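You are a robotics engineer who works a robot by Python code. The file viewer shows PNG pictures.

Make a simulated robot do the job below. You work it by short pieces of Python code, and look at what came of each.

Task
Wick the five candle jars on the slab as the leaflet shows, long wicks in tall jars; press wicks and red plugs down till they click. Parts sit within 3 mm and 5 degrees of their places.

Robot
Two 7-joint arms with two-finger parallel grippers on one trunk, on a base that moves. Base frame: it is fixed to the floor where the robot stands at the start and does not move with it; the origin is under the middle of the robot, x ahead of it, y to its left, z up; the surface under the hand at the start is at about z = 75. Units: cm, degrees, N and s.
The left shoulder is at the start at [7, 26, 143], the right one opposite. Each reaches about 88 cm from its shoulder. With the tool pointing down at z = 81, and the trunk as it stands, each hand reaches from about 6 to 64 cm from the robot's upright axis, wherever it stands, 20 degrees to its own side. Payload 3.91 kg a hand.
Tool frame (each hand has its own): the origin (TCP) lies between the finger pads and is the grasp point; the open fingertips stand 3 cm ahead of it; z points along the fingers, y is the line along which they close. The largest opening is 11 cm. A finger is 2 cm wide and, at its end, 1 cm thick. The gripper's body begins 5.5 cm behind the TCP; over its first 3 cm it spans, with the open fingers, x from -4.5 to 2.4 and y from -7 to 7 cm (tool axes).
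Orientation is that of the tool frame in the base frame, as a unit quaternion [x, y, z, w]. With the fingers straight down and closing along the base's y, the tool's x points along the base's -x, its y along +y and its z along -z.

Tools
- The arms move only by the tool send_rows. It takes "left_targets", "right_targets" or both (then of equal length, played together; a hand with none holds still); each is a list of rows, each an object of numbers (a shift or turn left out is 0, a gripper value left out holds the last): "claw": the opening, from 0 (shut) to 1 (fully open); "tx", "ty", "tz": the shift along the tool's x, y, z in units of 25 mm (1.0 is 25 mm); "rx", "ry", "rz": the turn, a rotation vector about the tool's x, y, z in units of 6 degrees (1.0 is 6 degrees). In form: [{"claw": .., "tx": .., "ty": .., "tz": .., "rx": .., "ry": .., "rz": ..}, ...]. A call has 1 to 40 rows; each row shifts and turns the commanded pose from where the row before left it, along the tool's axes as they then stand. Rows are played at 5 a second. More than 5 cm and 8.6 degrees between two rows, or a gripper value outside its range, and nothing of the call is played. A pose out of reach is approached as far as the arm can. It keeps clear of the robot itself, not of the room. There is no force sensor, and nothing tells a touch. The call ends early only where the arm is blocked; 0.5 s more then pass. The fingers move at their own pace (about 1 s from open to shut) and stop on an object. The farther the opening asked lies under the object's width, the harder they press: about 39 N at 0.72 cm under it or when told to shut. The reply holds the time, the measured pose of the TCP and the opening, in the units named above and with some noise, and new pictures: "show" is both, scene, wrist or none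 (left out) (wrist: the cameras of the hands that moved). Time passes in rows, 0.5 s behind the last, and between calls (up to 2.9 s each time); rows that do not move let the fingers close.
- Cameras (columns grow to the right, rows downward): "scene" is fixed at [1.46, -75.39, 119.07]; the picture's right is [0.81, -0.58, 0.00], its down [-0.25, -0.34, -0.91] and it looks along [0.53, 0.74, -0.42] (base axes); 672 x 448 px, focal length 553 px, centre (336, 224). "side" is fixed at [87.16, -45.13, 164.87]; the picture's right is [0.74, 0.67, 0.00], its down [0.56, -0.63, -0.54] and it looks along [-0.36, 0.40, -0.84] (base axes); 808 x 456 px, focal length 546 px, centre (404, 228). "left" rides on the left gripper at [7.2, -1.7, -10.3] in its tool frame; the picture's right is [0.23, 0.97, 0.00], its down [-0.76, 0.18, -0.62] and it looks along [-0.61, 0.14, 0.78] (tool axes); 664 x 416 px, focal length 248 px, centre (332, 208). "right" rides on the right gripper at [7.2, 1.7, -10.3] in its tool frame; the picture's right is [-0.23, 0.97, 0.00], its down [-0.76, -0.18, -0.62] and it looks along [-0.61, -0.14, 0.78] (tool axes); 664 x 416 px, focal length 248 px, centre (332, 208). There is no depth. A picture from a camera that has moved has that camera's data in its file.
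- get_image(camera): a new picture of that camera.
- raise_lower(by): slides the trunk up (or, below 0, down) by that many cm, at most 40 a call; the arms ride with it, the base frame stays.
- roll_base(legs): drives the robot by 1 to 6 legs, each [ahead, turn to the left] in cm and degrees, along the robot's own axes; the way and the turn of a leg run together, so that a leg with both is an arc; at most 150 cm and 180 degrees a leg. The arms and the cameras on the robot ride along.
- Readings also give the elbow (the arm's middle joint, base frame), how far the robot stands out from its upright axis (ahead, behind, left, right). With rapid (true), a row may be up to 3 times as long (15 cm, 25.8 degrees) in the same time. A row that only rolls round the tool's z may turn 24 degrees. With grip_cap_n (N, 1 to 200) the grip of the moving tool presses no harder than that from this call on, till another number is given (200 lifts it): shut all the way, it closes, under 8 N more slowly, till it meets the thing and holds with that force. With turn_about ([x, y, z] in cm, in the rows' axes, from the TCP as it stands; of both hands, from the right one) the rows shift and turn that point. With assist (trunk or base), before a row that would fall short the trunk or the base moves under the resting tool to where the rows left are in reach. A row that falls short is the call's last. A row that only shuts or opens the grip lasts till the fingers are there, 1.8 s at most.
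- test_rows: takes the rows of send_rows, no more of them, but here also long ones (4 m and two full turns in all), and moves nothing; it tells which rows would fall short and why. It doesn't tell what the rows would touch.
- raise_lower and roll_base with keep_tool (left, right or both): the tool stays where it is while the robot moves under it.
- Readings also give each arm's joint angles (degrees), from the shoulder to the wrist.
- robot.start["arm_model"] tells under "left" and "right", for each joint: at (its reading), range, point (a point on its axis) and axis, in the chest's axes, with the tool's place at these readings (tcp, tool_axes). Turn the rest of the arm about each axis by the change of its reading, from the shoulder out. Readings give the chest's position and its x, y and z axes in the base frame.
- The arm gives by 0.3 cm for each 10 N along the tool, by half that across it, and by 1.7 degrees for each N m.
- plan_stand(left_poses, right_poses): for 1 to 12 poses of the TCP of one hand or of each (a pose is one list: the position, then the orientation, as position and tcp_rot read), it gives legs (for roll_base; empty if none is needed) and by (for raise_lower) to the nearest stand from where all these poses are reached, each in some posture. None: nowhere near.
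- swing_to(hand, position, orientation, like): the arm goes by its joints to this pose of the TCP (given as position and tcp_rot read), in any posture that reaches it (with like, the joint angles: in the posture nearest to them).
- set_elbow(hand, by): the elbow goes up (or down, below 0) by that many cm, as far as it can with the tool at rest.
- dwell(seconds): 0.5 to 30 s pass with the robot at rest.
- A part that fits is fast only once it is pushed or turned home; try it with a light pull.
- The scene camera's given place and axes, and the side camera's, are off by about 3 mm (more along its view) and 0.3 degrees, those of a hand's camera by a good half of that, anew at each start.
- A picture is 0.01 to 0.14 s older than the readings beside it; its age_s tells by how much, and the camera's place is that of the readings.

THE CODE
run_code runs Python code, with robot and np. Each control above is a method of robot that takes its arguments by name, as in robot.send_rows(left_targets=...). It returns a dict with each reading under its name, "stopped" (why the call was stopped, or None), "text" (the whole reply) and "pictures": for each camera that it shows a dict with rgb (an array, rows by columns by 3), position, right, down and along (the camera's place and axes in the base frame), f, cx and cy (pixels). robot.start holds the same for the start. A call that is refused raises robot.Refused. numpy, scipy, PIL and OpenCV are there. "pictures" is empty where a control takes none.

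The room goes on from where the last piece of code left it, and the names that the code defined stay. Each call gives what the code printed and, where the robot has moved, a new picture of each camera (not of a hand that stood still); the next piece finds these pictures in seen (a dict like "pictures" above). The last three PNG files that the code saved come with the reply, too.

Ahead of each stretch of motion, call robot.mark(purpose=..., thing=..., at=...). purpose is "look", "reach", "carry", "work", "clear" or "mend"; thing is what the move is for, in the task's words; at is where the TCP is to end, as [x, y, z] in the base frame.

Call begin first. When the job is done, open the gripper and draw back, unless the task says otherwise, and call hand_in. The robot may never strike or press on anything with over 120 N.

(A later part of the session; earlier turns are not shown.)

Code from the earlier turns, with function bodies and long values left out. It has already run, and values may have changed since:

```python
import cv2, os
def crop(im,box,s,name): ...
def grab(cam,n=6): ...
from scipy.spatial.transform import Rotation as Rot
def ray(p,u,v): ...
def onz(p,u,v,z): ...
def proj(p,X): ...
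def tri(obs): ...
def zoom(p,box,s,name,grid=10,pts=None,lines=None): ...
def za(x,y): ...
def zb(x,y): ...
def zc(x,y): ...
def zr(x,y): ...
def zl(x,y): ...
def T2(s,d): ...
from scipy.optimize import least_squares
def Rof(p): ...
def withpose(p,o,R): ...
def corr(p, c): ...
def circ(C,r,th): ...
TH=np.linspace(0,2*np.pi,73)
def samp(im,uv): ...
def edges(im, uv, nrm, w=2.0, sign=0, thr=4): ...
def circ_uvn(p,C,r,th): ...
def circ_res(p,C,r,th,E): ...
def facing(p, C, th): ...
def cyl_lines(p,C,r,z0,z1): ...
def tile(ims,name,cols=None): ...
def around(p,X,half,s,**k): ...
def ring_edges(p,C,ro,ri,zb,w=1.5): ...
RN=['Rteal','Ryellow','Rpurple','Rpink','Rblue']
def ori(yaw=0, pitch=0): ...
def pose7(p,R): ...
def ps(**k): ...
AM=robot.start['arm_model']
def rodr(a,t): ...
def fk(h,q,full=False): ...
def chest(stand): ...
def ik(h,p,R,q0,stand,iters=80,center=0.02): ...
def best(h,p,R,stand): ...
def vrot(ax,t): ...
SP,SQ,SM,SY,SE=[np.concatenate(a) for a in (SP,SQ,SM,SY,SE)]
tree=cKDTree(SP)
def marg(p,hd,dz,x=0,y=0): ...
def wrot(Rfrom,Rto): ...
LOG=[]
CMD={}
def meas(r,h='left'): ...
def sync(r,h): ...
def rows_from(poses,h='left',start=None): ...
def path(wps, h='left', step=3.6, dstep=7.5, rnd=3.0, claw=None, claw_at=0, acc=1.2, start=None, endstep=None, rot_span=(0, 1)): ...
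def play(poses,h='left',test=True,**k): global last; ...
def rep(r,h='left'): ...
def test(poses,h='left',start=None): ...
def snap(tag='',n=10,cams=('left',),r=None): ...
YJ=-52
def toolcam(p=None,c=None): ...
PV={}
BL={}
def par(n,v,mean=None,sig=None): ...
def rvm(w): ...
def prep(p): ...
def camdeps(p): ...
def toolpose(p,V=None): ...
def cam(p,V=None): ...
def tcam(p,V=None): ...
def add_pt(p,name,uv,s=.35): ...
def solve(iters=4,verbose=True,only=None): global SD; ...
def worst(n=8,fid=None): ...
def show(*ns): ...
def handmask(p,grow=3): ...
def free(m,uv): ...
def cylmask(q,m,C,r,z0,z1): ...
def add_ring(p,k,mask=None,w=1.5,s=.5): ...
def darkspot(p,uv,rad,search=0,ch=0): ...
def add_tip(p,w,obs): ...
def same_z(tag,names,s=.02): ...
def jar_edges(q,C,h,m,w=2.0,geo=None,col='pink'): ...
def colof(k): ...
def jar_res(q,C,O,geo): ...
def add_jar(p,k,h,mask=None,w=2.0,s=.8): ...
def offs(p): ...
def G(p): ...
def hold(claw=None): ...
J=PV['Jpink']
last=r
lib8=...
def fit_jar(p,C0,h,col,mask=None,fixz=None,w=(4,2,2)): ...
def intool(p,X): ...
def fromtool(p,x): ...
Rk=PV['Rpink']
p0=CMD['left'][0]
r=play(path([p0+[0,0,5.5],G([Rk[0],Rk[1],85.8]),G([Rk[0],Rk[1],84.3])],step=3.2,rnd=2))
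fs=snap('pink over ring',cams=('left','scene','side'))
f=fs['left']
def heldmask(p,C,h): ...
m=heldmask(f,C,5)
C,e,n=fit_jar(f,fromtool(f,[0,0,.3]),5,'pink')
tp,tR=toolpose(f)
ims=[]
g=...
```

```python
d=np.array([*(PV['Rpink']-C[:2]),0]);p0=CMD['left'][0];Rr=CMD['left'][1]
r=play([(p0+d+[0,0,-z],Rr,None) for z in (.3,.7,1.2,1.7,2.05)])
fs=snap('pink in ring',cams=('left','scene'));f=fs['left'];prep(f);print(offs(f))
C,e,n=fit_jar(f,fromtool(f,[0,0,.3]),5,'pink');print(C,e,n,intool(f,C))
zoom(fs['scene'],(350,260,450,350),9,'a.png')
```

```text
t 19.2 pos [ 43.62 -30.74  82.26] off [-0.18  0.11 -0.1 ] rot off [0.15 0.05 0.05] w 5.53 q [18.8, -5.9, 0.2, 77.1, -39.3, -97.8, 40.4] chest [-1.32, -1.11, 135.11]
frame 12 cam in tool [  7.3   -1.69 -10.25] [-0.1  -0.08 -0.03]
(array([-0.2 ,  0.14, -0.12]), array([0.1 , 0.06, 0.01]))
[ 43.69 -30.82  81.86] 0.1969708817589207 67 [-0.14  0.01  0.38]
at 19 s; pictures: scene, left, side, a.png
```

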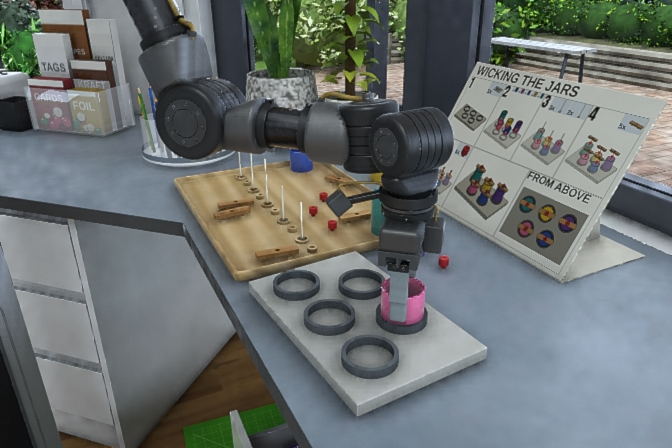

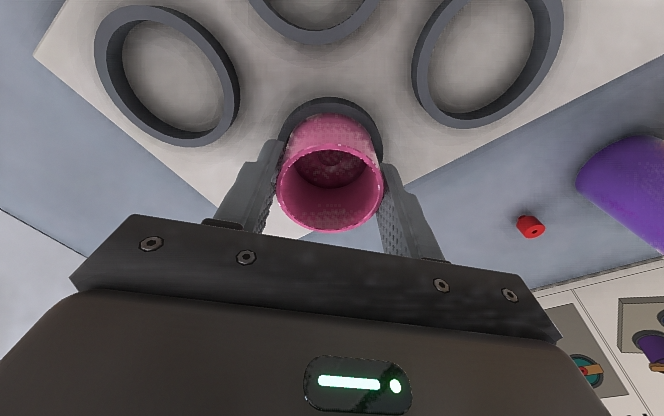

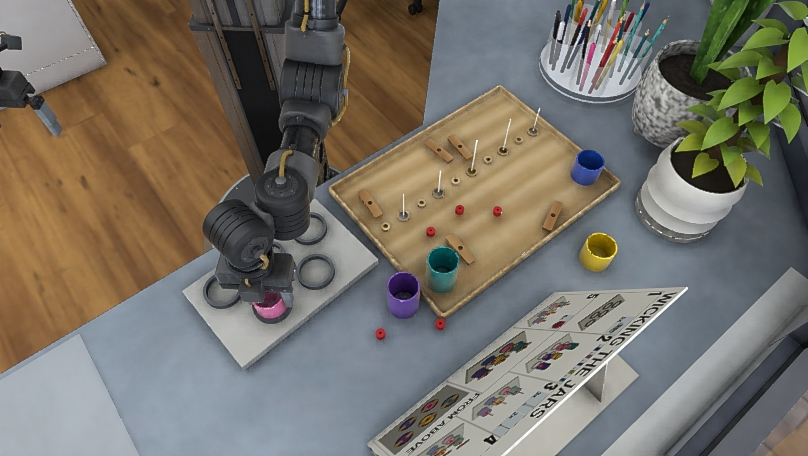

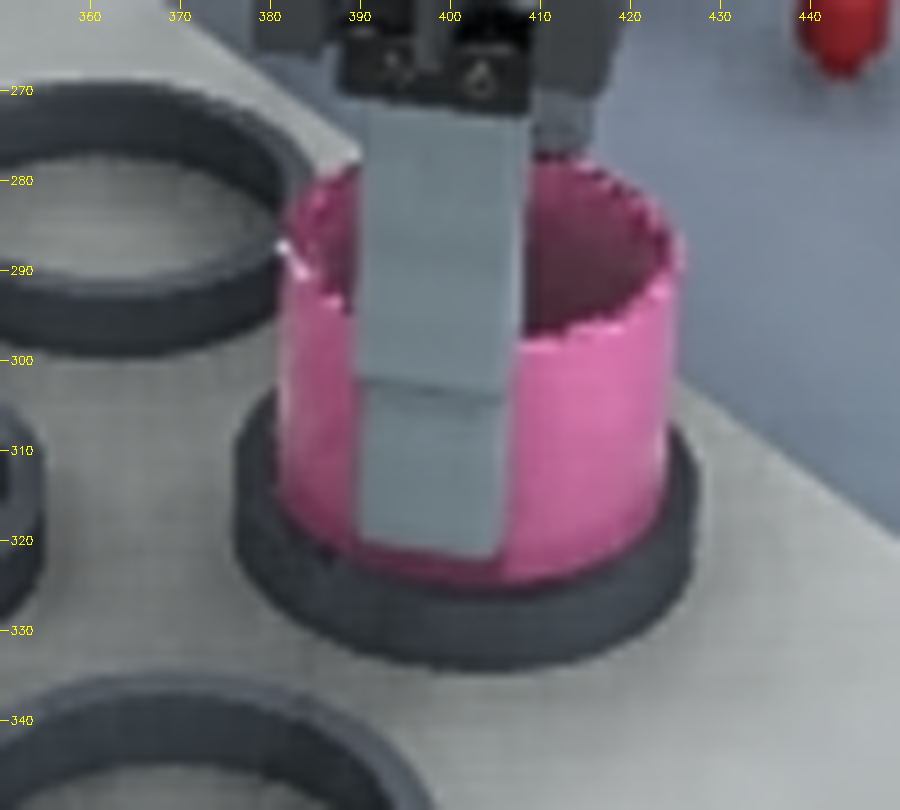

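```python
m=heldmask(f,C,5)
for it in range(2):
    [add_ring(f,k,m,w=3 if it==0 else 2,s=.6) for k in RN];solve(3)
C,e,n=fit_jar(f,fromtool(f,[0,0,.3]),5,'pink');print(C,PV['Rpink'])
OFF=np.array([-.15,.15,-.12])
p0=CMD['left'][0];J=PV['Jpurple']
robot.mark(purpose='clear',thing='pink jar',at=list(p0+[0,0,4]))
r=play(hold(7.6))
robot.mark(purpose='reach',thing='purple jar',at=[J[0],J[1],82.7])
r=play(path([p0+[0,0,6],G([J[0],J[1],88.0])],rnd=2.5)+[(G([J[0],J[1],88.0]),ori(YJ),None)])
fs=snap('over purple',cams=('left','scene','side'));f=fs['left'];prep(f);print(offs(f))
C,e,n=fit_jar(f,PV['Jpurple'],7.5,'purple');print(C,e,n,PV['Jpurple'])
```

```text
cost 289.9 step 0.003
cost 292.7 step 0.003
[ 43.71 -30.77  81.82] [ 43.59 -30.71]
t 19.9 pos [ 43.68 -30.62  82.16] off [-0.12  0.23 -0.2 ] rot off [ 0.1  -0.05  0.05] w 7.54 q [18.8, -5.8, 0.1, 77.2, -39.2, -97.8, 40.4] chest [-1.3, -1.13, 135.11]
Traceback (most recent call last):
  File "code27", line 11, in <module>
    r=play(path([p0+[0,0,6],G([J[0],J[1],88.0])],rnd=2.5)+[(G([J[0],J[1],88.0]),ori(YJ),None)])
RuntimeError: left hand would fall short: row 4, 5, 6, 7, 8, 9, 10 (row 4: the arm would meet the robot's body; short by 2.2 cm and 0.0 degrees; another posture of the arm reaches the last pose; with assist the robot looks for a place from which the rows are in reach)
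at 20 s; pictures: scene, left, side
```

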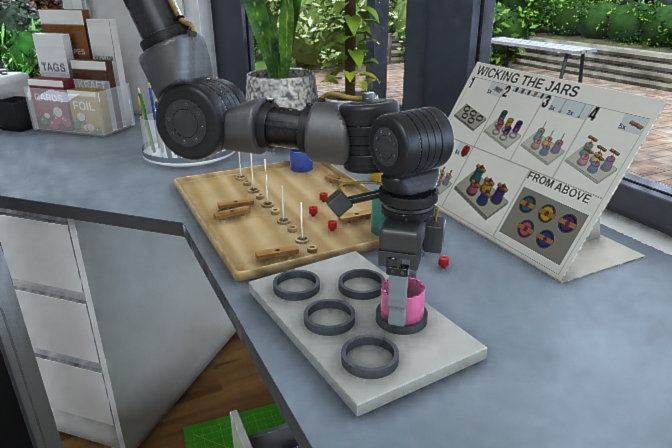

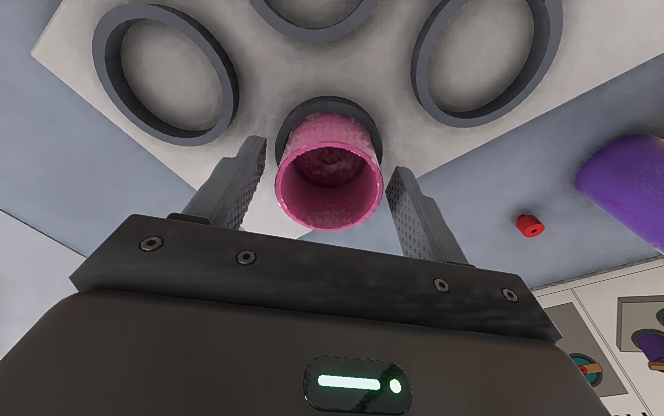

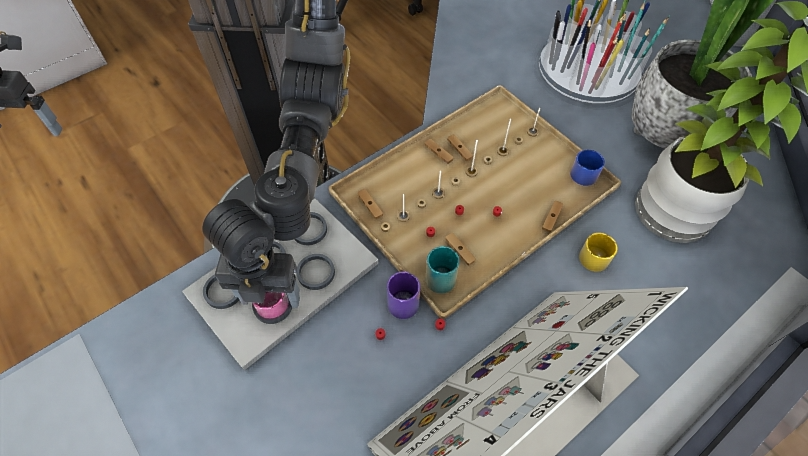

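```python
STAND=[.08,-.12,-51.7,-8]
def chest(stand):
    x,y,hd,dz=stand
    Rz=Rot.from_euler('z',hd,degrees=True).as_matrix()
    Rc=Rot.from_euler('x',-0.0118).as_matrix()
    return np.array([x,y,0])+Rz@np.array([0.,1.68,143.3+dz]),Rz@Rc
for h,c_,r_ in LOG[-5:]:
    if h=='left':
        st=STAND[:3]+[r_['chest position'][2]-143.17];c,Rc=chest(st);p,R,Pj,_=fk('left',r_['left_joint angles'],True);print(c+Rc@p,r_['left_position'],c+Rc@Pj[3],r_['left_elbow'])
def family(p,yaw,dz):
    Rz=Rot.from_euler('z',-51.7,degrees=True).as_matrix()
    rel=Rz.T@np.array(p)-[7,26,143.3+dz]
    I=np.array(tree.query_ball_point(rel,1.8));
    if len(I)==0: print('none');return
    I=I[np.argsort(SE[I,2])]
    for i in I[np.linspace(0,len(I)-1,7).astype(int)]:
        E=Rz@(SE[i]+[7,26,143.3+dz]);print('   ',np.round(SQ[i]),'q7',round((yaw+51.7-SY[i]+180)%360-180),'m',int(SM[i]),'elbow',np.round(E),'dir',round(np.degrees(np.arctan2(*(E-p)[1::-1]))),'up',round(E[2]-p[2]-19))
for p,y,dz in [((43.6,-30.7,86),-52,-4),((36.7,-15.8,92),-52,-4),((36.7,-15.8,98),-52,0),((50.4,17,96),-52,0),((42,16,90),-15,0)]:
    print(p,y,dz);family(np.array(p,float),y,dz)
```

```text
[ 64.22 -32.57  85.33] [63.36, -32.88, 85.82] [ 46.15  -9.5  112.93] [46.14, -9.13, 113.02]
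[ 64.04 -32.9   79.68] [63.22, -33.27, 80.15] [ 46.98 -12.4  114.61] [46.76, -12.28, 114.37]
[ 44.18 -30.34  83.99] [43.32, -30.56, 84.2] [ 29.91  -4.39 100.56] [29.71, -3.75, 100.45]
[ 44.5  -30.35  81.92] [43.62, -30.74, 82.26] [ 31.13  -3.73 100.48] [30.94, -3.3, 100.34]
[ 44.59 -30.33  81.96] [43.68, -30.62, 82.16] [ 31.18  -3.7  100.47] [30.85, -3.53, 100.35]
(43.6, -30.7, 86) -52 -4
    [ 15.  -4.  -9.  82. -10. -98.] q7 19 m 17 elbow [ 30.  -1. 104.] dir 114 up -1
    [  22.   -8.    9.   72.  -72. -101.] q7 66 m 11 elbow [ 32.  -6. 106.] dir 116 up 1
    [ 47.  16. -64.  69. -82. -42.] q7 130 m 1 elbow [ 48.  -7. 115.] dir 79 up 10
    [ 58.  19. -85.  71. -73. -26.] q7 137 m 10 elbow [ 51.  -8. 120.] dir 71 up 15
    [  65.   15. -102.   67.  -63.  -14.] q7 141 m 20 elbow [ 51. -12. 123.] dir 69 up 18
    [  75.   10. -127.   75.  -48.   -5.] q7 158 m 19 elbow [ 50. -15. 128.] dir 67 up 23
    [  84.    6. -145.   81.  -34.    2.] q7 168 m 2 elbow [ 50. -17. 133.] dir 66 up 28
(36.7, -15.8, 92) -52 -4
    [  -5.    2.  -16.  120.    1. -114.] q7 15 m 0 elbow [ 25.  11. 101.] dir 114 up -10
    [   0.   12.  -30.  117.   29. -114.] q7 4 m 1 elbow [ 32.  12. 102.] dir 100 up -9
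    [  66.   31. -108.  116.  -72.  -32.] q7 174 m 12 elbow [ 57.  -3. 125.] dir 32 up 14
    [  74.   24. -116.  119.  -67.  -29.] q7 -178 m 16 elbow [ 56.  -8. 128.] dir 22 up 17
    [  79.   22. -127.  121.  -58.  -29.] q7 -177 m 20 elbow [ 56.  -9. 131.] dir 19 up 20
    [  84.   19. -135.  116.  -48.  -24.] q7 179 m 11 elbow [ 55. -11. 134.] dir 14 up 23
    [  89.   11. -146.  118.  -38.  -24.] q7 -174 m 1 elbow [ 52. -15. 136.] dir 1 up 25
(36.7, -15.8, 98) -52 0
    [ 62.  30. -97. 118. -83. -32.] q7 177 m 1 elbow [ 56.  -3. 127.] dir 34 up 10
    [  69.   27. -104.  118.  -78.  -28.] q7 -180 m 5 elbow [ 56.  -6. 130.] dir 27 up 13
    [  76.   23. -117.  121.  -67.  -28.] q7 -175 m 16 elbow [ 56.  -9. 133.] dir 20 up 16
    [  81.   23. -124.  118.  -60.  -24.] q7 -179 m 23 elbow [ 56. -10. 136.] dir 18 up 19
    [  85.   17. -134.  120.  -51.  -25.] q7 -175 m 13 elbow [ 54. -12. 138.] dir 11 up 21
    [  87.   19. -136.  121.  -49.  -24.] q7 -177 m 11 elbow [ 55. -12. 139.] dir 13 up 22
    [  93.   13. -146.  124.  -39.  -26.] q7 -172 m 0 elbow [ 53. -15. 142.] dir 4 up 25
(50.4, 17, 96) -52 0
    [  -1.   -8.   72.  123.   -4. -114.] q7 -69 m 0 elbow [ 23.   9. 105.] dir -163 up -10
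    [-17.  86. -42. 121. -36. -30.] q7 106 m 23 elbow [ 55.  33. 138.] dir 75 up 23
    [  60.   86. -122.  122.  -33.  -30.] q7 110 m 22 elbow [ 57.  31. 139.] dir 66 up 24
    [ -9.  89. -55. 123. -31. -30.] q7 106 m 20 elbow [ 55.  33. 140.] dir 73 up 25
    [  73.   90. -135.  122.  -32.  -28.] q7 107 m 12 elbow [ 56.  33. 140.] dir 72 up 25
    [-19.  91. -43. 121. -31. -27.] q7 105 m 22 elbow [ 55.  33. 141.] dir 72 up 26
    [ -8.  92. -53. 124. -33. -27.] q7 108 m 20 elbow [ 56.  33. 142.] dir 72 up 27
(42, 16, 90) -15 0
    [ -12.  -19.   60.  122.   10. -100.] q7 -35 m 4 elbow [ 13.  10. 107.] dir -168 up -2
    [ -6.  75. -65. 120. -24. -43.] q7 137 m 24 elbow [ 53.  33. 130.] dir 57 up 21
    [  7.  76. -80. 125. -25. -47.] q7 143 m 18 elbow [ 54.  31. 132.] dir 51 up 23
    [  33.   75. -110.  121.  -18.  -42.] q7 144 m 23 elbow [ 57.  28. 132.] dir 40 up 23
    [ 23.  78. -99. 121. -19. -41.] q7 141 m 23 elbow [ 56.  30. 133.] dir 46 up 24
    [  28.   79. -108.  122.  -13.  -41.] q7 139 m 22 elbow [ 56.  30. 134.] dir 46 up 25
    [  58.   75. -139.  125.  -13.  -42.] q7 147 m 7 elbow [ 58.  26. 135.] dir 32 up 26
at 20 s; pictures: none, as the robot has not moved
```

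```python
def chest(stand):
    x,y,hd,dz=stand
    Rz=Rot.from_euler('z',hd,degrees=True).as_matrix()
    Rc=Rot.from_euler('x',0.0118).as_matrix()
    return np.array([x,y,0])+Rz@np.array([0.,-1.68,143.3+dz]),Rz@Rc
def check_chest():
  for h,c_,r_ in LOG[-3:]:
    if h=='left':
        st=STAND[:3]+[r_['chest position'][2]-143.17];c,Rc=chest(st);p,R,Pj,_=fk('left',r_['left_joint angles'],True);print(c+Rc@p-r_['left_position'],(Rc@R)[:,2])
def chest(stand):
    x,y,hd,dz=stand
    Rz=Rot.from_euler('z',hd,degrees=True).as_matrix()
    Rc=Rot.from_euler('x',-0.0118).as_matrix()
    return np.array([x,y,0])+Rz@np.array([0.,0.7,143.6+dz]),Rz@Rc
check_chest()
def sweep(p,yaw,dz,q0,n=60):
    st=STAND[:3]+[dz];q=ik('left',p,ori(yaw),q0,st,30,0)[0];out=[];prev=None
    rg0=AM['left']['range'];AM['left']['range']=[[-360,360]]*7
    for i in range(n):
        pos,Rr,P,Ax=fk('left',q,True);J=np.concatenate([np.cross(Ax,pos-P).T/30,Ax.T]);nv=np.linalg.svd(J)[2][-1]
        if prev is None: nv*=-np.sign(nv[2])
        else: nv*=np.sign(nv@prev)
        prev=nv;q,e,m,E=ik('left',p,ori(yaw),q+nv*5,st,4,0);out.append((q,E))
    AM['left']['range']=rg0
    for q,E in out[::5]: print('   ',np.round(q),np.round(E))
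    print('min q5',min(q[4] for q,E in out))
q0=np.array(last['left_joint angles'])
for p,y,dz in [((43.6,-30.7,86.2),-52,-4),((59.7,-14.6,88),-65,-4),((59.7,-14.6,83),-65,-4)]:
    print(p);sweep(np.array(p),y,dz,q0)
```

```text
[ 0.09 -0.39  0.09] [-0.01 -0.01 -1.  ]
[ 0.11 -0.22 -0.04] [-0.01 -0.01 -1.  ]
[ 0.14 -0.32  0.1 ] [-0.01 -0.01 -1.  ]
(43.6, -30.7, 86.2)
    [ 18.  -5.  -2.  78. -35. -98.  38.] [ 30.  -4. 105.]
    [ 17.  -4.  -7.  80. -16. -98.  24.] [ 30.  -3. 104.]
    [ 17.  -3. -13.  81.   4. -98.   9.] [ 30.  -3. 104.]
    [ 18.  -3. -19.  80.  24. -98.  -5.] [ 31.  -3. 104.]
    [ 19.  -3. -24.  77.  43. -98. -19.] [ 31.  -4. 105.]
    [ 22.  -3. -28.  73.  62. -98. -35.] [ 32.  -6. 106.]
    [ 25.  -5. -29.  67.  79. -98. -51.] [ 32.  -8. 107.]
    [ 28. -10. -23.  61.  92. -92. -68.] [ 30. -10. 108.]
    [ 29. -16.  -7.  59.  95. -80. -80.] [ 28. -13. 109.]
    [ 31. -23.  10.  61.  92. -65. -89.] [ 26. -15. 111.]
    [ 35. -29.  27.  63.  87. -52. -96.] [ 24. -18. 113.]
    [  40.  -34.   45.   66.   81.  -40. -103.] [ 23. -20. 116.]
min q5 -35.24606096367968
(59.7, -14.6, 88)
    [  19.   -0.   35.   84.  -50. -104.    2.] [ 34.  -1. 104.]
    [  16.    1.   28.   86.  -30. -103.  -11.] [ 34.   1. 104.]
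    [  14.    3.   21.   88.  -10. -102.  -24.] [ 34.   2. 104.]
    [  13.    5.   13.   88.   10. -102.  -37.] [ 35.   3. 104.]
    [  14.    8.    6.   86.   29. -103.  -50.] [ 36.   4. 104.]
    [  16.   10.   -2.   84.   49. -104.  -63.] [ 37.   4. 104.]
    [  18.   13.   -9.   80.   68. -106.  -76.] [ 39.   3. 105.]
    [  22.   16.  -18.   74.   86. -111.  -88.] [ 42.   3. 107.]
    [  26.   20.  -29.   68.  102. -120.  -96.] [ 44.   3. 108.]
    [  31.   25.  -45.   62.  113. -132.  -98.] [ 47.   3. 110.]
    [  36.   28.  -63.   58.  122. -146.  -96.] [ 50.   2. 112.]
    [  42.   30.  -81.   53.  129. -159.  -91.] [ 51.   1. 114.]
min q5 -49.872579621191996
(59.7, -14.6, 83)
    [ 16.   6.  26.  74. -49. -92.  10.] [ 37.   3. 104.]
    [ 15.   5.  23.  77. -31. -93.  -6.] [ 35.   3. 104.]
    [ 14.   4.  19.  79. -11. -93. -22.] [ 34.   3. 104.]
    [ 13.   4.  15.  79.   8. -93. -37.] [ 34.   3. 104.]
    [ 15.   4.  11.  77.  27. -93. -52.] [ 34.   2. 104.]
    [ 17.   4.   8.  74.  46. -92. -68.] [ 35.   1. 104.]
    [ 20.   3.   7.  70.  64. -90. -85.] [ 36.  -1. 105.]
    [  24.    0.   13.   65.   77.  -85. -102.] [ 36.  -4. 106.]
    [  30.   -5.   26.   62.   83.  -74. -117.] [ 36.  -8. 108.]
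    [  35.   -9.   43.   63.   82.  -60. -128.] [ 36. -11. 110.]
    [  42.  -13.   60.   64.   78.  -47. -137.] [ 36. -14. 113.]
    [  50.  -14.   78.   67.   73.  -35. -146.] [ 37. -17. 116.]
min q5 -49.129301407423405
at 20 s; pictures: none, as the robot has not moved
```

```python
def sweep(p,yaw,dz,q0,n=70):
    st=STAND[:3]+[dz];q=ik('left',p,ori(yaw),q0,st,30,0)[0];out=[];prev=None
    rg0=AM['left']['range'];AM['left']['range']=[[-360,360]]*7
    for i in range(n):
        pos,Rr,P,Ax=fk('left',q,True);J=np.concatenate([np.cross(Ax,pos-P).T/30,Ax.T]);nv=np.linalg.svd(J)[2][-1]
        if prev is None: nv*=-np.sign(nv[4])
        else: nv*=np.sign(nv@prev)
        prev=nv;q,e,m,E=ik('left',p,ori(yaw),q+nv*4,st,4,0);out.append((q,E))
    AM['left']['range']=rg0
    for q,E in out[::7]: print('   ',np.round(q),np.round(E))
    print('min q5',min(q[4] for q,E in out))
for p,y,dz in [((43.6,-30.7,86.2),-52,-4),((59.7,-14.6,88),-65,-4),((59.7,-14.6,83),-65,-4)]:
    print(p);sweep(np.array(p),y,dz,q0)
```

```text
(43.6, -30.7, 86.2)
    [ 19.  -6.   0.  77. -42. -98.  43.] [ 30.  -4. 105.]
    [ 22.  -6.   5.  72. -63. -98.  60.] [ 32.  -6. 106.]
    [ 26.  -5.   6.  65. -82. -97.  79.] [ 34.  -7. 107.]
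    [ 30.  -1.  -4.  60. -94. -89.  98.] [ 37.  -8. 108.]
    [ 35.   6. -22.  60. -93. -73. 109.] [ 41.  -7. 110.]
    [ 40.  12. -41.  62. -89. -57. 117.] [ 45.  -7. 112.]
    [ 47.  16. -61.  65. -82. -42. 125.] [ 48.  -8. 115.]
    [ 55.  18. -81.  68. -74. -29. 134.] [ 50.  -9. 119.]
    [  64.   17. -101.   72.  -65.  -18.  142.] [ 51. -11. 123.]
    [  73.   14. -120.   75.  -53.   -8.  152.] [ 51. -14. 127.]
min q5 -94.72957922729455
(59.7, -14.6, 88)
    [  20.   -0.   38.   82.  -57. -105.    7.] [ 35.  -1. 105.]
    [  25.   -1.   46.   77.  -78. -108.   21.] [ 36.  -3. 106.]
    [  30.   -2.   56.   70.  -97. -116.   33.] [ 38.  -6. 108.]
    [  37.   -4.   72.   63. -112. -130.   37.] [ 39.  -9. 110.]
    [  45.   -5.   90.   57. -122. -146.   34.] [ 40. -11. 112.]
    [  51.   -4.  109.   52. -131. -162.   29.] [ 42. -13. 115.]
    [  56.   -1.  127.   46. -139. -178.   21.] [ 44. -13. 117.]
    [  59.    3.  145.   39. -148. -192.   12.] [ 46. -12. 118.]
    [  59.    8.  161.   29. -157. -206.    0.] [ 48. -10. 118.]
    [  56.   11.  172.   14. -163. -221.   -7.] [ 48.  -8. 116.]
min q5 -163.68289735465058
(59.7, -14.6, 83)
    [ 17.   7.  26.  72. -56. -91.  16.] [ 37.   3. 105.]
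    [ 20.  12.  22.  67. -73. -87.  35.] [ 40.   3. 106.]
    [ 22.  19.   9.  63. -82. -77.  53.] [ 44.   5. 108.]
    [ 25.  26.  -9.  63. -82. -62.  66.] [ 48.   7. 110.]
    [ 30.  33. -29.  64. -79. -48.  76.] [ 51.   7. 113.]
    [ 37.  38. -50.  67. -73. -35.  85.] [ 54.   8. 116.]
    [ 46.  42. -71.  69. -66. -25.  93.] [ 56.   7. 119.]
    [ 56.  42. -92.  72. -57. -15. 102.] [ 58.   5. 122.]
    [  65.   41. -113.   74.  -47.   -8.  111.] [ 59.   2. 126.]
    [  74.   36. -133.   76.  -36.   -2.  121.] [ 59.  -1. 129.]
min q5 -83.07432574528981
at 20 s; pictures: none, as the robot has not moved
```

```python
def trunk(by):
    global last
    z0=last['trunk travel left (down, up)'][1]
    r=robot.raise_lower(by=by);last=r
    CMD['left']=(CMD['left'][0]+[0,0,z0-r['trunk travel left (down, up)'][1]],CMD['left'][1]);rep(r);print(r['stopped'],r['trunk travel left (down, up)']);return r
robot.mark(purpose='clear',thing='pink jar',at=[43.6,-30.7,90.1])
r=trunk(7.9)
J=PV['Jpurple'];YJ=-80
robot.mark(purpose='reach',thing='purple jar',at=[J[0],J[1],82.7])
r=play(path([G([J[0],J[1],88.5]),(G([J[0],J[1],85.7]),ori(YJ))],rnd=2.5,rot_span=(0,.8)))
print(r['text'])
```

```text
t 21.5 pos [ 43.67 -30.68  90.05] off [-0.13  0.17 -0.21] rot off [ 0.1  -0.05  0.05] w 7.54 q [18.8, -5.8, 0.4, 77.0, -40.2, -97.7, 41.0] chest [-1.28, -1.06, 143.09]
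None [-94.0, 0.0]
t 24.3 pos [ 59.77 -14.5   85.32] off [-0.12  0.27 -0.5 ] rot off [-0.16 -0.01  0.14] w 7.54 q [17.8, 11.1, 20.1, 66.5, -57.7, -84.7, 6.7] chest [-1.3, -1.02, 143.1]
time_s: 24.3
left_position: [59.77, -14.5, 85.32]
left_tcp_rot: [0.642, 0.767, -0.001, 0.001]
left_gripper_width: 7.54
left_joint angles: [17.8, 11.1, 20.1, 66.5, -57.7, -84.7, 6.7]
left_elbow: [39.95, 5.29, 108.66]
right_position: [-14.91, -39.83, 97.25]
right_tcp_rot: [0.435, 0.9, -0.001, 0.001]
right_gripper_width: 11.02
right_joint angles: [61.0, 62.0, -114.2, 137.5, -62.3, -45.4, 157.2]
right_elbow: [-30.57, -54.99, 131.98]
left joints allow a turn about the tool's z of: [280.0, -360.0]
trunk travel left (down, up): [-94.0, 0.0]
robot x, y, heading: [0.08, -0.12, -51.7]
stands out: [53.8, 28.4, 47.6, 66.9]
chest position: [-1.3, -1.02, 143.1]
chest axes: [[0.6215, -0.7834, 0.0002], [0.7833, 0.6215, 0.0122], [-0.0097, -0.0074, 0.9999]]
at 24 s; pictures: scene, right, left, side
```

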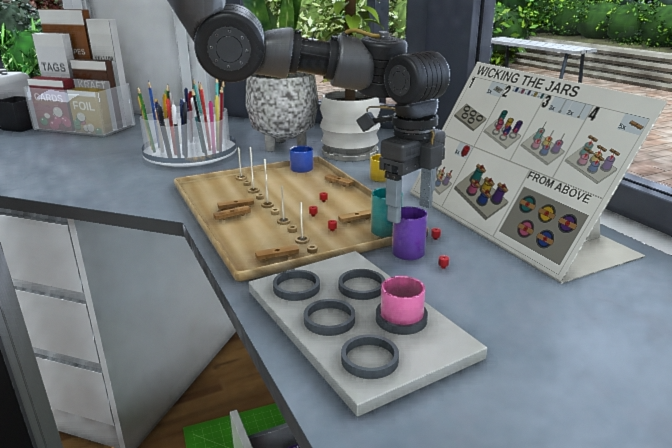

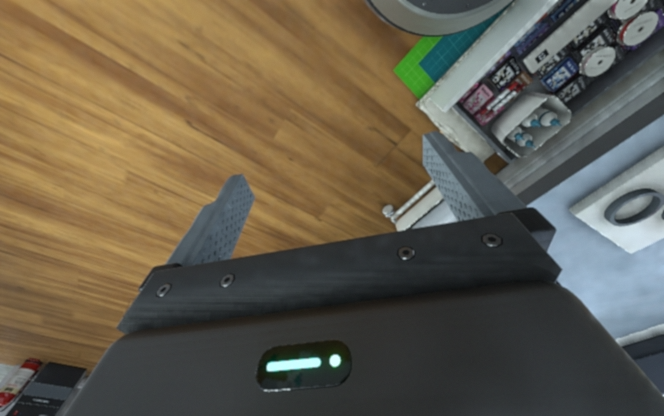

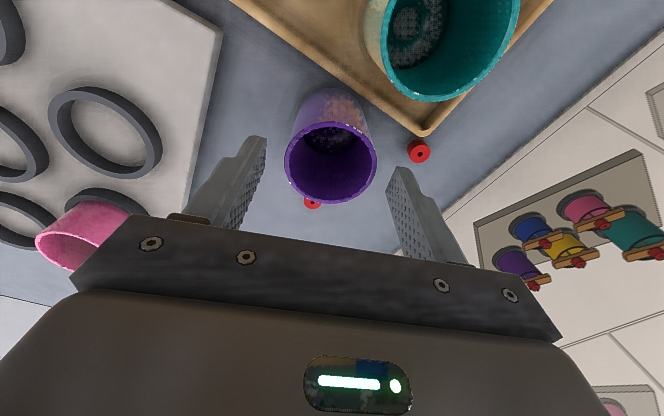

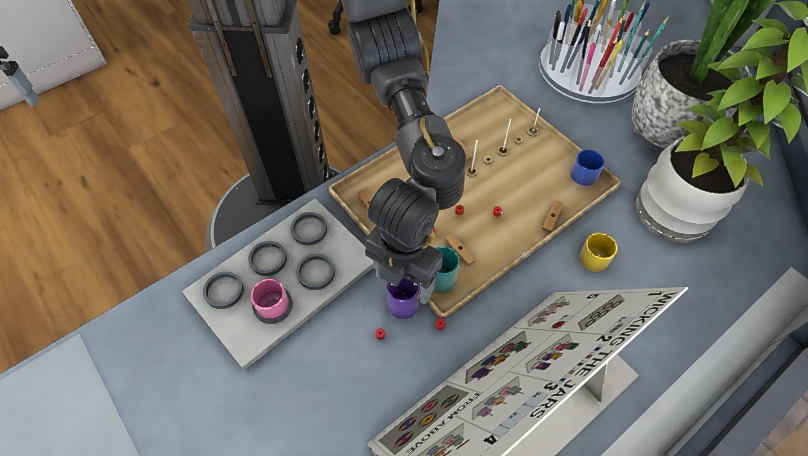

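```python
fs=snap('over purple',cams=('left','scene','side'));fa=fs['left']
r=robot.set_elbow(hand='left',by=18);last=r;rep(r);print(r['text'])
f=snap('over purple 2');prep(f);print(offs(f))
```

```text
frame 14 cam in tool [  7.19  -1.8  -10.48] [-0.09  0.15  0.05]
t 27.2 pos [ 59.78 -14.54  85.3 ] off [-0.11  0.23 -0.52] rot off [-0.16 -0.01  0.14] w 7.54 q [51.7, 40.8, -87.0, 66.7, -56.7, -16.2, 81.7] chest [-1.41, -0.97, 143.16]
time_s: 27.2
left_position: [59.78, -14.54, 85.3]
left_tcp_rot: [0.642, 0.767, -0.001, 0.001]
left_gripper_width: 7.54
left_joint angles: [51.7, 40.8, -87.0, 66.7, -56.7, -16.2, 81.7]
left_elbow: [57.3, 5.75, 124.35]
left hand out of reach, approached as far as the arm can: row 1
right_position: [-14.9, -39.85, 97.25]
right_tcp_rot: [0.435, 0.9, -0.001, 0.001]
right_gripper_width: 11.02
right_joint angles: [60.9, 62.0, -114.2, 137.4, -62.2, -45.4, 157.1]
right_elbow: [-30.21, -55.1, 132.31]
trunk travel left (down, up): [-94.0, 0.0]
robot x, y, heading: [0.08, -0.12, -51.7]
stands out: [54.4, 28.4, 53.6, 66.9]
chest position: [-1.41, -0.97, 143.16]
chest axes: [[0.6216, -0.7834, 0.0], [0.7833, 0.6215, 0.0122], [-0.0095, -0.0076, 0.9999]]
frame 17 cam in tool [  7.19  -1.81 -10.48] [-0.09  0.19  0.04]
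(array([-0.15,  0.21, -0.43]), array([-0.16, -0.1 ,  0.16]))
at 27 s; pictures: scene, side
```

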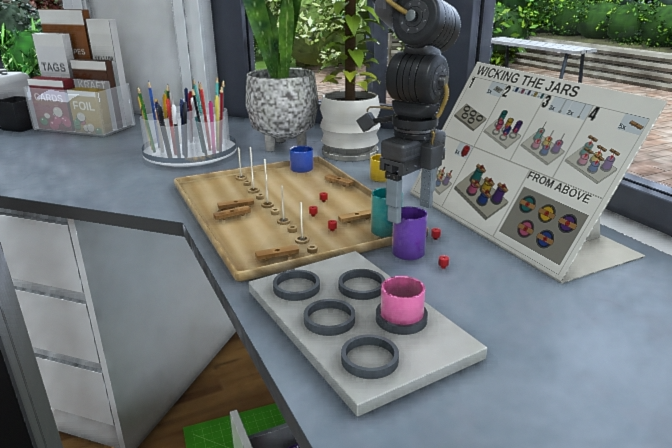

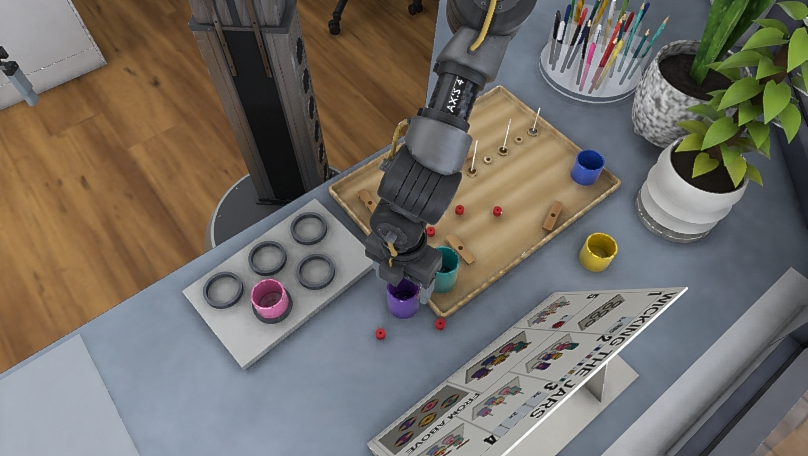

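```python
lib9=r'''
WORLD={'Jpurple':7.5,'Jteal':7.5,'Jyellow':5,'Jblue':5}   # jars as they stand now
PTS={'P1':.2,'P2':.2,'P3':.2,'P4':.2,'P5':.2,'B1':.37,'B2':.37,'B3':.37,'B4':.37,'B5':.37,'H1':.37,'H2':.37,'H3':.37,'H4':.37,'H5':.37}
EXTRA=[]  # (C,r,z0,z1) other things that may hide
def wmask(p,X,skip=None,held=None):
    q=cam(p);m=handmask(p) if p['cam']=='left' else np.zeros(p['rgb'].shape[:2],np.uint8)
    d=np.linalg.norm(np.asarray(X)[:2]-q['position'][:2])
    for k,h in WORLD.items():
        if k!=skip and np.linalg.norm(PV[k][:2]-q['position'][:2])<d+1: cylmask(q,m,PV[k],3.05,PV[k][2]-h,PV[k][2]+.1)
    for C,r,z0,z1 in EXTRA+([held] if held else []): cylmask(q,m,C,r,z0,z1)
    return m
def observe(p,held=None,jars=True,rings=True,pts=True,maxd=38,show_=True):
    prep(p)
    for it in range(2):
        q=cam(p);N={}
        if rings:
            for k in RN:
                X=np.array([*PV[k],78.])
                if np.linalg.norm(X-q['position'])>maxd: continue
                m=wmask(p,X,held=held)
                if 'S'+k[1:] in WORLD: cylmask(q,m,PV['S'+k[1:]],3.0,77.9,PV['S'+k[1:]][2])
                n=add_ring(p,k,m,w=3 if it==0 else 1.8,s=.6)
                if n: N[k]=n
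        if jars:
            for k,h in WORLD.items():
                if np.linalg.norm(PV[k]-q['position'])>maxd: continue
                n=add_jar(p,k,h,wmask(p,PV[k],k,held),w=3 if it==0 else 1.8)
                if n: N[k]=n
        if pts:
            for k,rad in PTS.items():
                X=PV[k];z=(X-q['position'])@q['along'];dd=np.linalg.norm(X-q['position'])
                if z<3 or dd>maxd+8 or (q['position'][2]-X[2])/dd<.55: continue
                uv=proj(q,X);rp=max(rad*q['f']/z,1.3)
                if not free(cv2.dilate(wmask(p,X,held=held),np.ones((9,9),np.uint8)),uv)[0] or uv.min()<8: continue
                u,cn=darkspot(p,uv,rp,search=3.5 if it==0 else 0)
                if cn>25 and np.linalg.norm(u-uv)<(4 if it==0 else 2): add_pt(p,k,u,.45);N[k]=1;p.setdefault('E',{})[k]=u[None]
                else: BL.pop((p['id'],k),None)
        if it==0: solve(3,False,only=['f%d'%p['id']]+[k for k in N if k[0] in 'JS'])
    solve(2,show_)
    if show_: print(N);worst(4,p['id']);print('frame corr',PV['f%d'%p['id']],'offs',offs(p))
'''
exec(lib9)
par('Spink',[43.7,-30.75,81.85]);WORLD['Spink']=5
for c in ('scene','side'): add_jar(fs[c],'Spink',5)
observe(fa)
show('c_left','Jpurple','Jteal','Spink',*RN)
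g=cam(fa);zoom(g,(0,0,540,280),2.7,'a.png',grid=0,pts=np.concatenate(list(fa['E'].values())))
```

```text
cost 349.2 step 0.009
{'Ryellow': 27, 'Rpurple': 8, 'Rpink': 13, 'Rblue': 74, 'Jpurple': 79, 'Jteal': 53, 'Spink': 47, 'P2': 1}
[(0.6, (14, 'Jteal')), (0.5, (14, 'Spink')), (0.4, (14, 'Jpurple')), (0.3, (14, 'Rpurple'))]
frame corr [-0.02  0.    0.04  0.07 -0.06 -0.04] offs (array([-0.17,  0.25, -0.37]), array([-0.09, -0.15,  0.11]))
c_left [0.074, -0.02, 0.2, 0.087, 0.064, 0.163] +- [0.02 0.04 0.1  0.07 0.06 0.06]
Jpurple [59.749, -14.611, 82.347] +- [0.05 0.04 0.1 ]
Jteal [61.644, -6.515, 82.826] +- [0.05 0.05 0.1 ]
Spink [43.668, -30.736, 81.838] +- [0.04 0.05 0.09]
Rteal [35.019, -34.74] +- [0.05 0.05]
Ryellow [35.843, -25.289] +- [0.05 0.04]
Rpurple [36.65, -15.842] +- [0.05 0.05]
Rpink [43.595, -30.718] +- [0.04 0.04]
Rblue [44.411, -21.262] +- [0.04 0.04]
at 27 s; pictures: a.png
```

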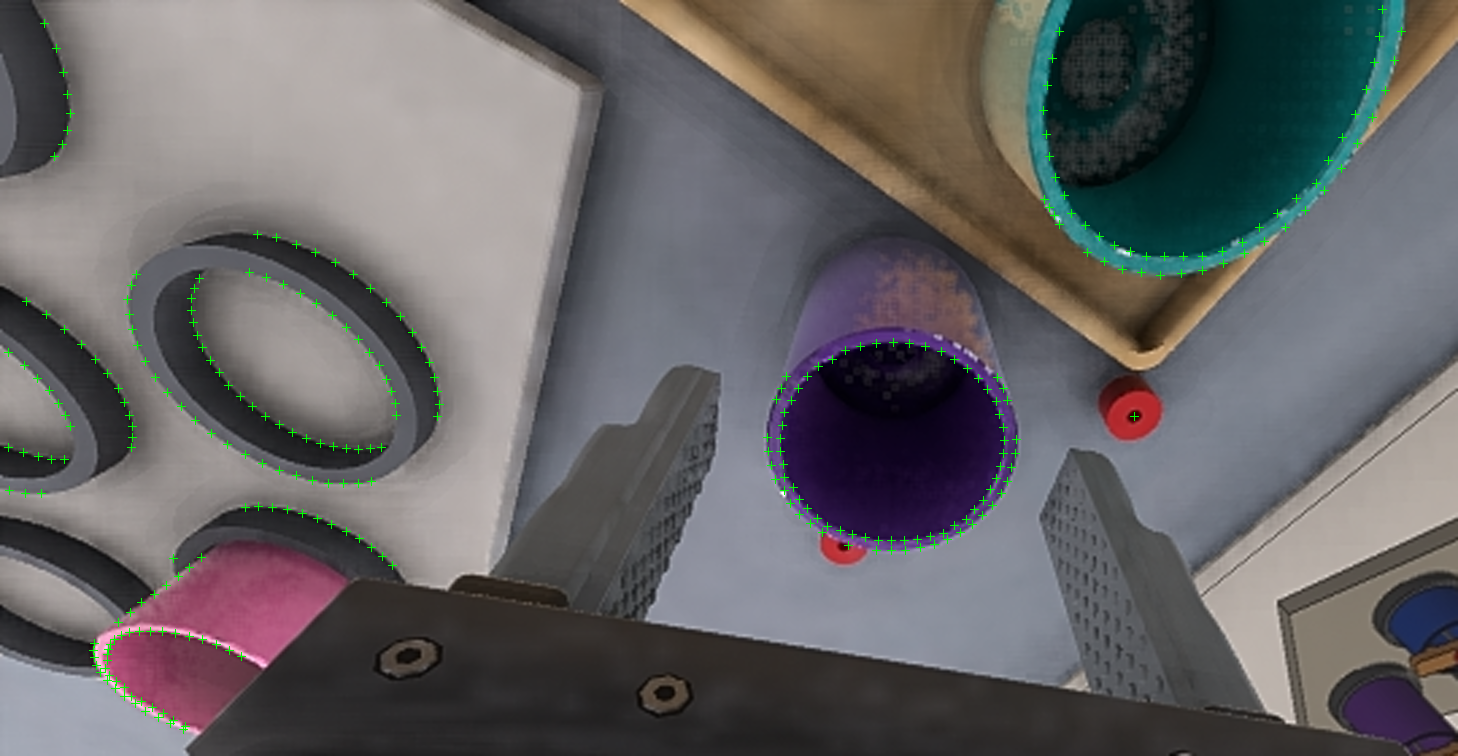

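```python
OFF=offs(fa)[0]
def go(wps,**k):
    P=path(wps,**k);return P+[(P[-1][0],P[-1][1],None)]
J=PV['Jpurple'].copy();Rk=PV['Rpurple']
robot.mark(purpose='reach',thing='purple jar',at=[J[0],J[1],82.3])
tg=G([J[0],J[1],82.3])
P1_=path([tg],step=2.0)+[(tg,CMD['left'][1],0)]
P2_=go([tg+[0,0,5.2],G([Rk[0],Rk[1],87.6]),(G([Rk[0],Rk[1],86.4]),ori(-95))],step=3.2,rnd=2,start=(tg,CMD['left'][1]),rot_span=(.1,.9))
print(test(P1_+P2_))
r=play(P1_,grip_cap_n=18)
WORLD.pop('Jpurple')
assert 5.3<r['left_gripper_width']<5.7
robot.mark(purpose='carry',thing='purple jar',at=[Rk[0],Rk[1],84.3])
r=play(P2_)
def jar_over(col,h,z=0):
    global f,fs,C
    fs=snap(col+' over ring',cams=('left','scene','side'));f=fs['left'];prep(f)
    C,e,n=fit_jar(f,fromtool(f,[0,0,z]),h,col)
    observe(f,held=(C,3.0,C[2]-h,C[2]))
    C,e,n=fit_jar(f,C,h,col);tp,tR=toolpose(f);Bs=C+tR[:,2]*h
    print('rim',C,e,n,'in tool',intool(f,C),'base',Bs,'ring',PV['R'+col])
    ims=[]
    for c in ('left','scene','side'):
        g=cam(fs[c]);hf=90 if c=='left' else 40
        ims.append(around(g,C-[0,0,h*.6],hf,250/hf,grid=0,lines=[proj(g,circ(C,2.79,TH)),proj(g,circ(Bs+[0,0,.4],2.79,TH)),proj(g,circ([*PV['R'+col],PV['ringgeo'][2]],PV['ringgeo'][0],TH))]))
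    tile(ims,'a.png');return Bs
Bs=jar_over('purple',7.5)
```

```text
every row is in reach
t 30.0 pos [ 59.75 -14.77  82.29] off [-0.17  0.09 -0.38] rot off [ 0.1  -0.24 -0.02] w 5.49 q [49.6, 37.2, -87.6, 58.9, -53.3, -14.4, 77.6] chest [-1.47, -1.0, 143.21]
t 32.6 pos [ 36.88 -16.04  86.56] off [ 0.06  0.05 -0.21] rot off [ 0.07 -0.25 -0.19] w 5.49 q [46.3, 31.1, -91.0, 98.6, -68.4, -39.7, 106.2] chest [-1.41, -1.05, 143.12]
frame 18 cam in tool [  7.4   -1.72 -10.17] [-0.01  0.07  0.1 ]
cost 352.9 step 0.01
{'Ryellow': 11, 'Rpurple': 15, 'Rpink': 7, 'Rblue': 20, 'P1': 1}
[(0.3, (18, 'Rblue')), (0.3, (18, 'Rpurple')), (0.2, (18, 'Ryellow')), (0.2, (18, 'Rpink'))]
frame corr [ 0.   -0.01 -0.01  0.   -0.01  0.03] offs (array([ 0.06,  0.13, -0.29]), array([ 0.09, -0.31, -0.2 ]))
rim [ 36.88 -15.99  86.41] 0.15390952569994543 60 in tool [-0.03  0.    0.08] base [ 36.92 -15.98  78.91] ring [ 36.65 -15.83]
at 33 s; pictures: scene, left, side, a.png
```

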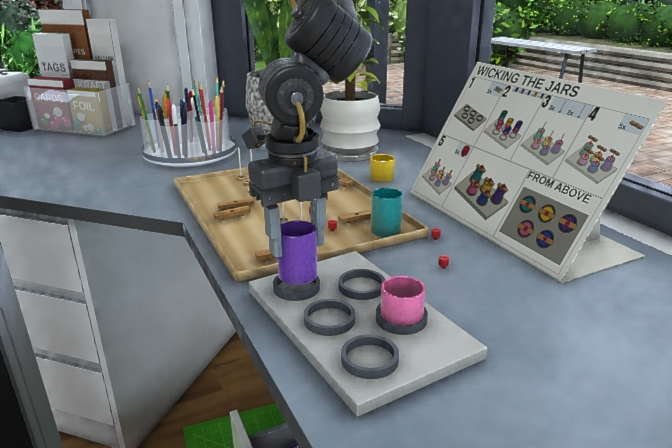

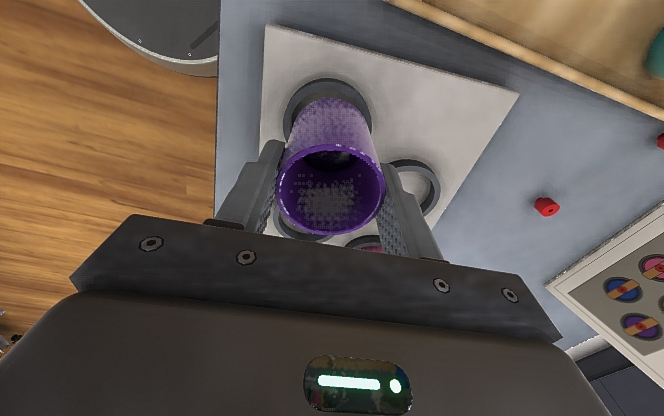

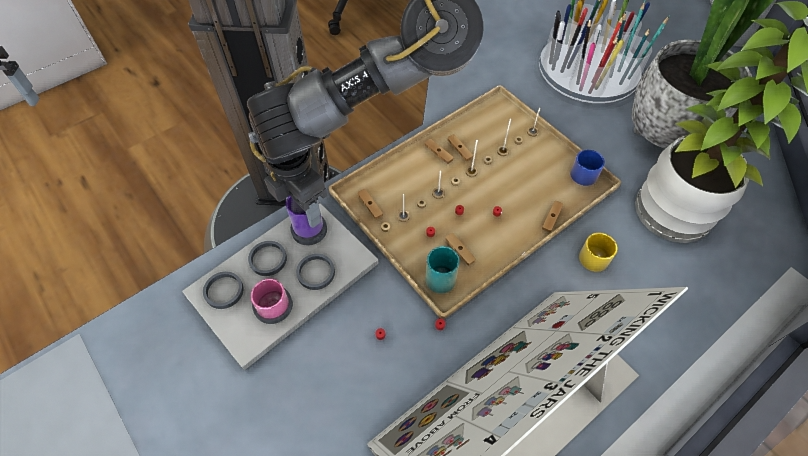

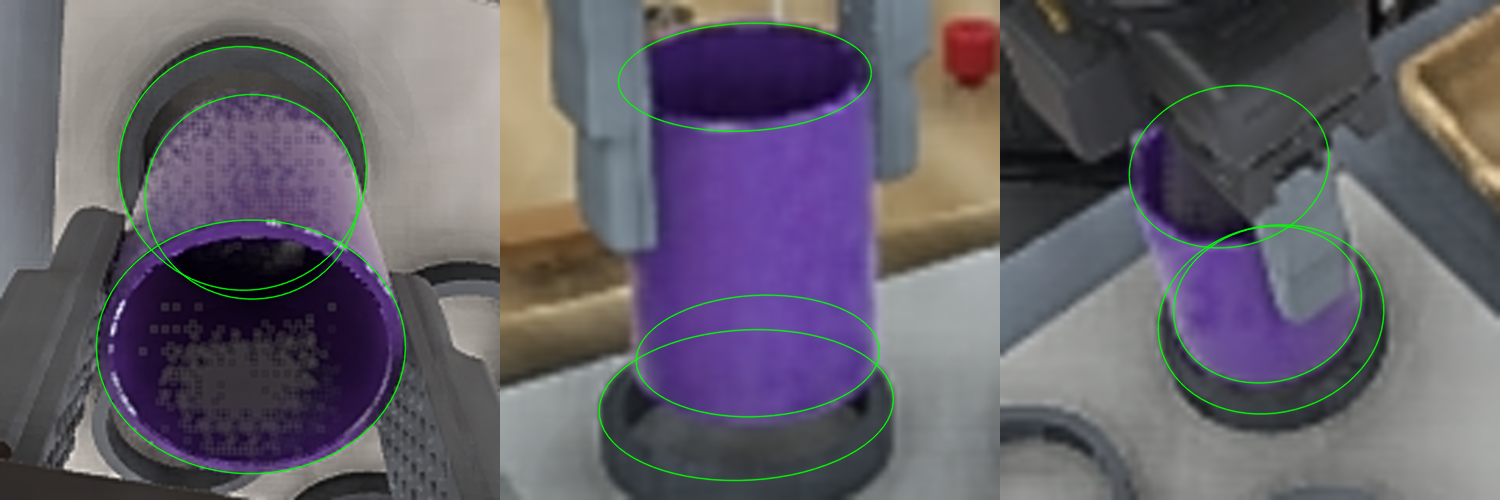

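```python
def jar_down(col,h,Bs):
    global f,C
    d=np.array([*(PV['R'+col]-Bs[:2]),0]);p0=CMD['left'][0];Rr=CMD['left'][1];D=Bs[2]-76.85+.08
    r=play([(p0+d+[0,0,-z*D],Rr,None) for z in (.08,.25,.48,.7,.88,1)])
    f=snap(col+' in ring');prep(f)
    C,e,n=fit_jar(f,fromtool(f,[0,0,0]),h,col)
    observe(f,held=(C,3.0,C[2]-h,C[2]))
    C,e,n=fit_jar(f,C,h,col);print('rim',C,e,n,'in tool',intool(f,C),'ring',PV['R'+col],'want z',76.85+h)
    return C
C=jar_down('purple',7.5,Bs)
```

```text
t 34.5 pos [ 36.52 -15.87  84.42] off [-0.03  0.08 -0.21] rot off [-0.18 -0.32 -0.27] w 5.41 q [44.3, 30.5, -91.6, 95.3, -64.0, -40.4, 101.8] chest [-1.45, -1.0, 143.11]
frame 21 cam in tool [  7.27  -1.71 -10.39] [-0.01  0.08  0.02]
cost 354.9 step 0.01
{'Ryellow': 1, 'Rpurple': 13, 'Rblue': 23}
[(0.3, (21, 'Ryellow')), (0.2, (21, 'Rblue')), (0.2, (21, 'Rpurple'))]
frame corr [ 0.02  0.02 -0.03  0.02  0.    0.03] offs (array([-0.  ,  0.13, -0.2 ]), array([-0.14, -0.35, -0.24]))
rim [ 36.54 -15.83  84.43] 0.23028060017179938 56 in tool [-0.02  0.    0.  ] ring [ 36.64 -15.83] want z 84.35
at 35 s; pictures: scene, left, side
```

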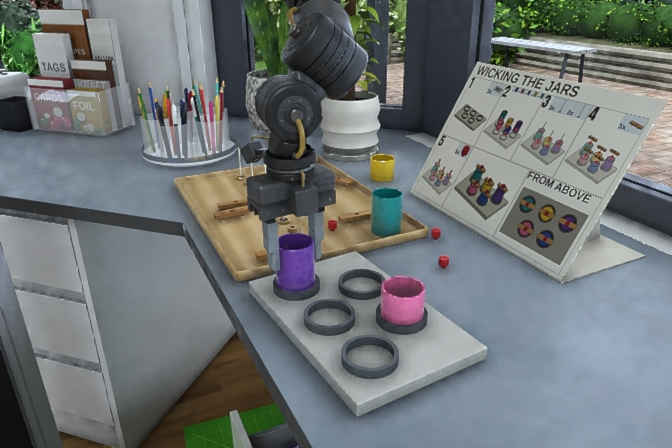

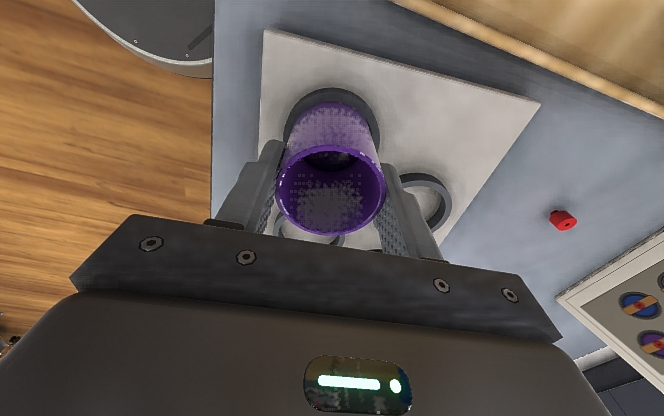

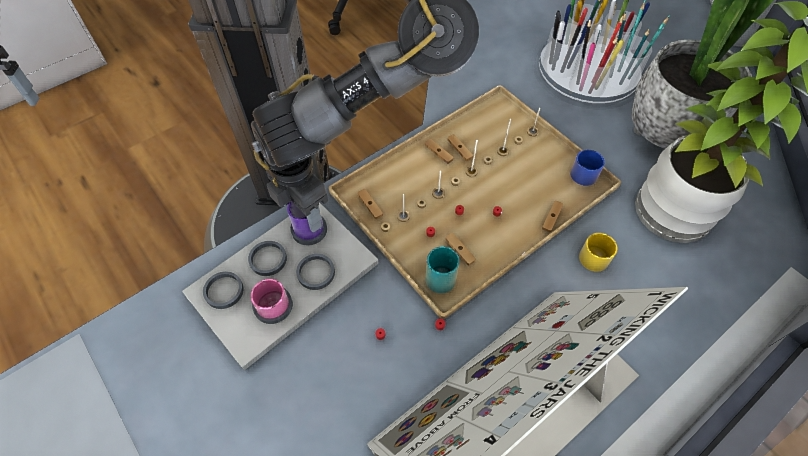

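```python
def release(name,w,up):
    p0=CMD['left'][0]
    robot.mark(purpose='clear',thing=name,at=[float(a) for a in p0+[0,0,up]])
    return play(hold(w))
def mark(purpose,thing,at): robot.mark(purpose=purpose,thing=thing,at=[round(float(a),1) for a in at])
par('Spurple',[36.6,-15.83,84.35]);WORLD['Spurple']=7.5
OFF=np.array([-.12,.15,-.33]);J=PV['Jteal'].copy()
p0=CMD['left'][0]
release('purple jar',7.6,4)
mark('reach','teal jar',[J[0],J[1],82.8])
r=play(go([p0+[0,0,5],G([J[0],J[1],88.8]),(G([J[0],J[1],86.5]),ori(-80))],rnd=2,rot_span=(.15,.9)))
fs=snap('over teal',cams=('left','scene','side'));f=fs['left']
for c in ('scene','side'):
    for k in ('Spink','Spurple'): add_jar(fs[c],k,WORLD[k],wmask(fs[c],PV[k],k))
observe(f);show('Jteal','Spurple','Spink','Rpurple','Rpink')
```

```text
t 35.3 pos [ 36.49 -15.85  84.41] off [-0.06  0.1  -0.22] rot off [ 0.25  0.07 -0.11] w 7.63 q [44.3, 30.4, -91.5, 95.1, -64.2, -39.9, 101.8] chest [-1.43, -1.04, 143.12]
t 38.3 pos [61.65 -6.3  86.6 ] off [-0.1   0.36 -0.23] rot off [ 0.    0.   -0.18] w 7.63 q [49.1, 52.3, -87.9, 76.1, -53.5, -15.0, 79.5] chest [-1.45, -0.97, 143.16]
frame 22 cam in tool [  7.28  -1.79 -10.11] [0.06 0.04 0.  ]
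cost 401.4 step 0.011
{'Rpurple': 13, 'Rblue': 62, 'Jteal': 83, 'Spink': 21, 'Spurple': 1, 'P2': 1, 'B4': 1, 'H1': 1}
[(0.4, (22, 'Jteal')), (0.3, (22, 'Spurple')), (0.3, (22, 'Spink')), (0.3, (22, 'Rblue'))]
frame corr [ 0.    0.    0.07 -0.    0.07  0.03] offs (array([-0.15,  0.39, -0.25]), array([ 0.05,  0.07, -0.16]))
Jteal [61.628, -6.512, 82.838] +- [0.03 0.04 0.08]
Spurple [36.59, -15.798, 84.369] +- [0.04 0.05 0.09]
Spink [43.651, -30.729, 81.852] +- [0.03 0.04 0.08]
Rpurple [36.642, -15.826] +- [0.03 0.04]
Rpink [43.582, -30.712] +- [0.03 0.04]
at 38 s; pictures: scene, left, side
```

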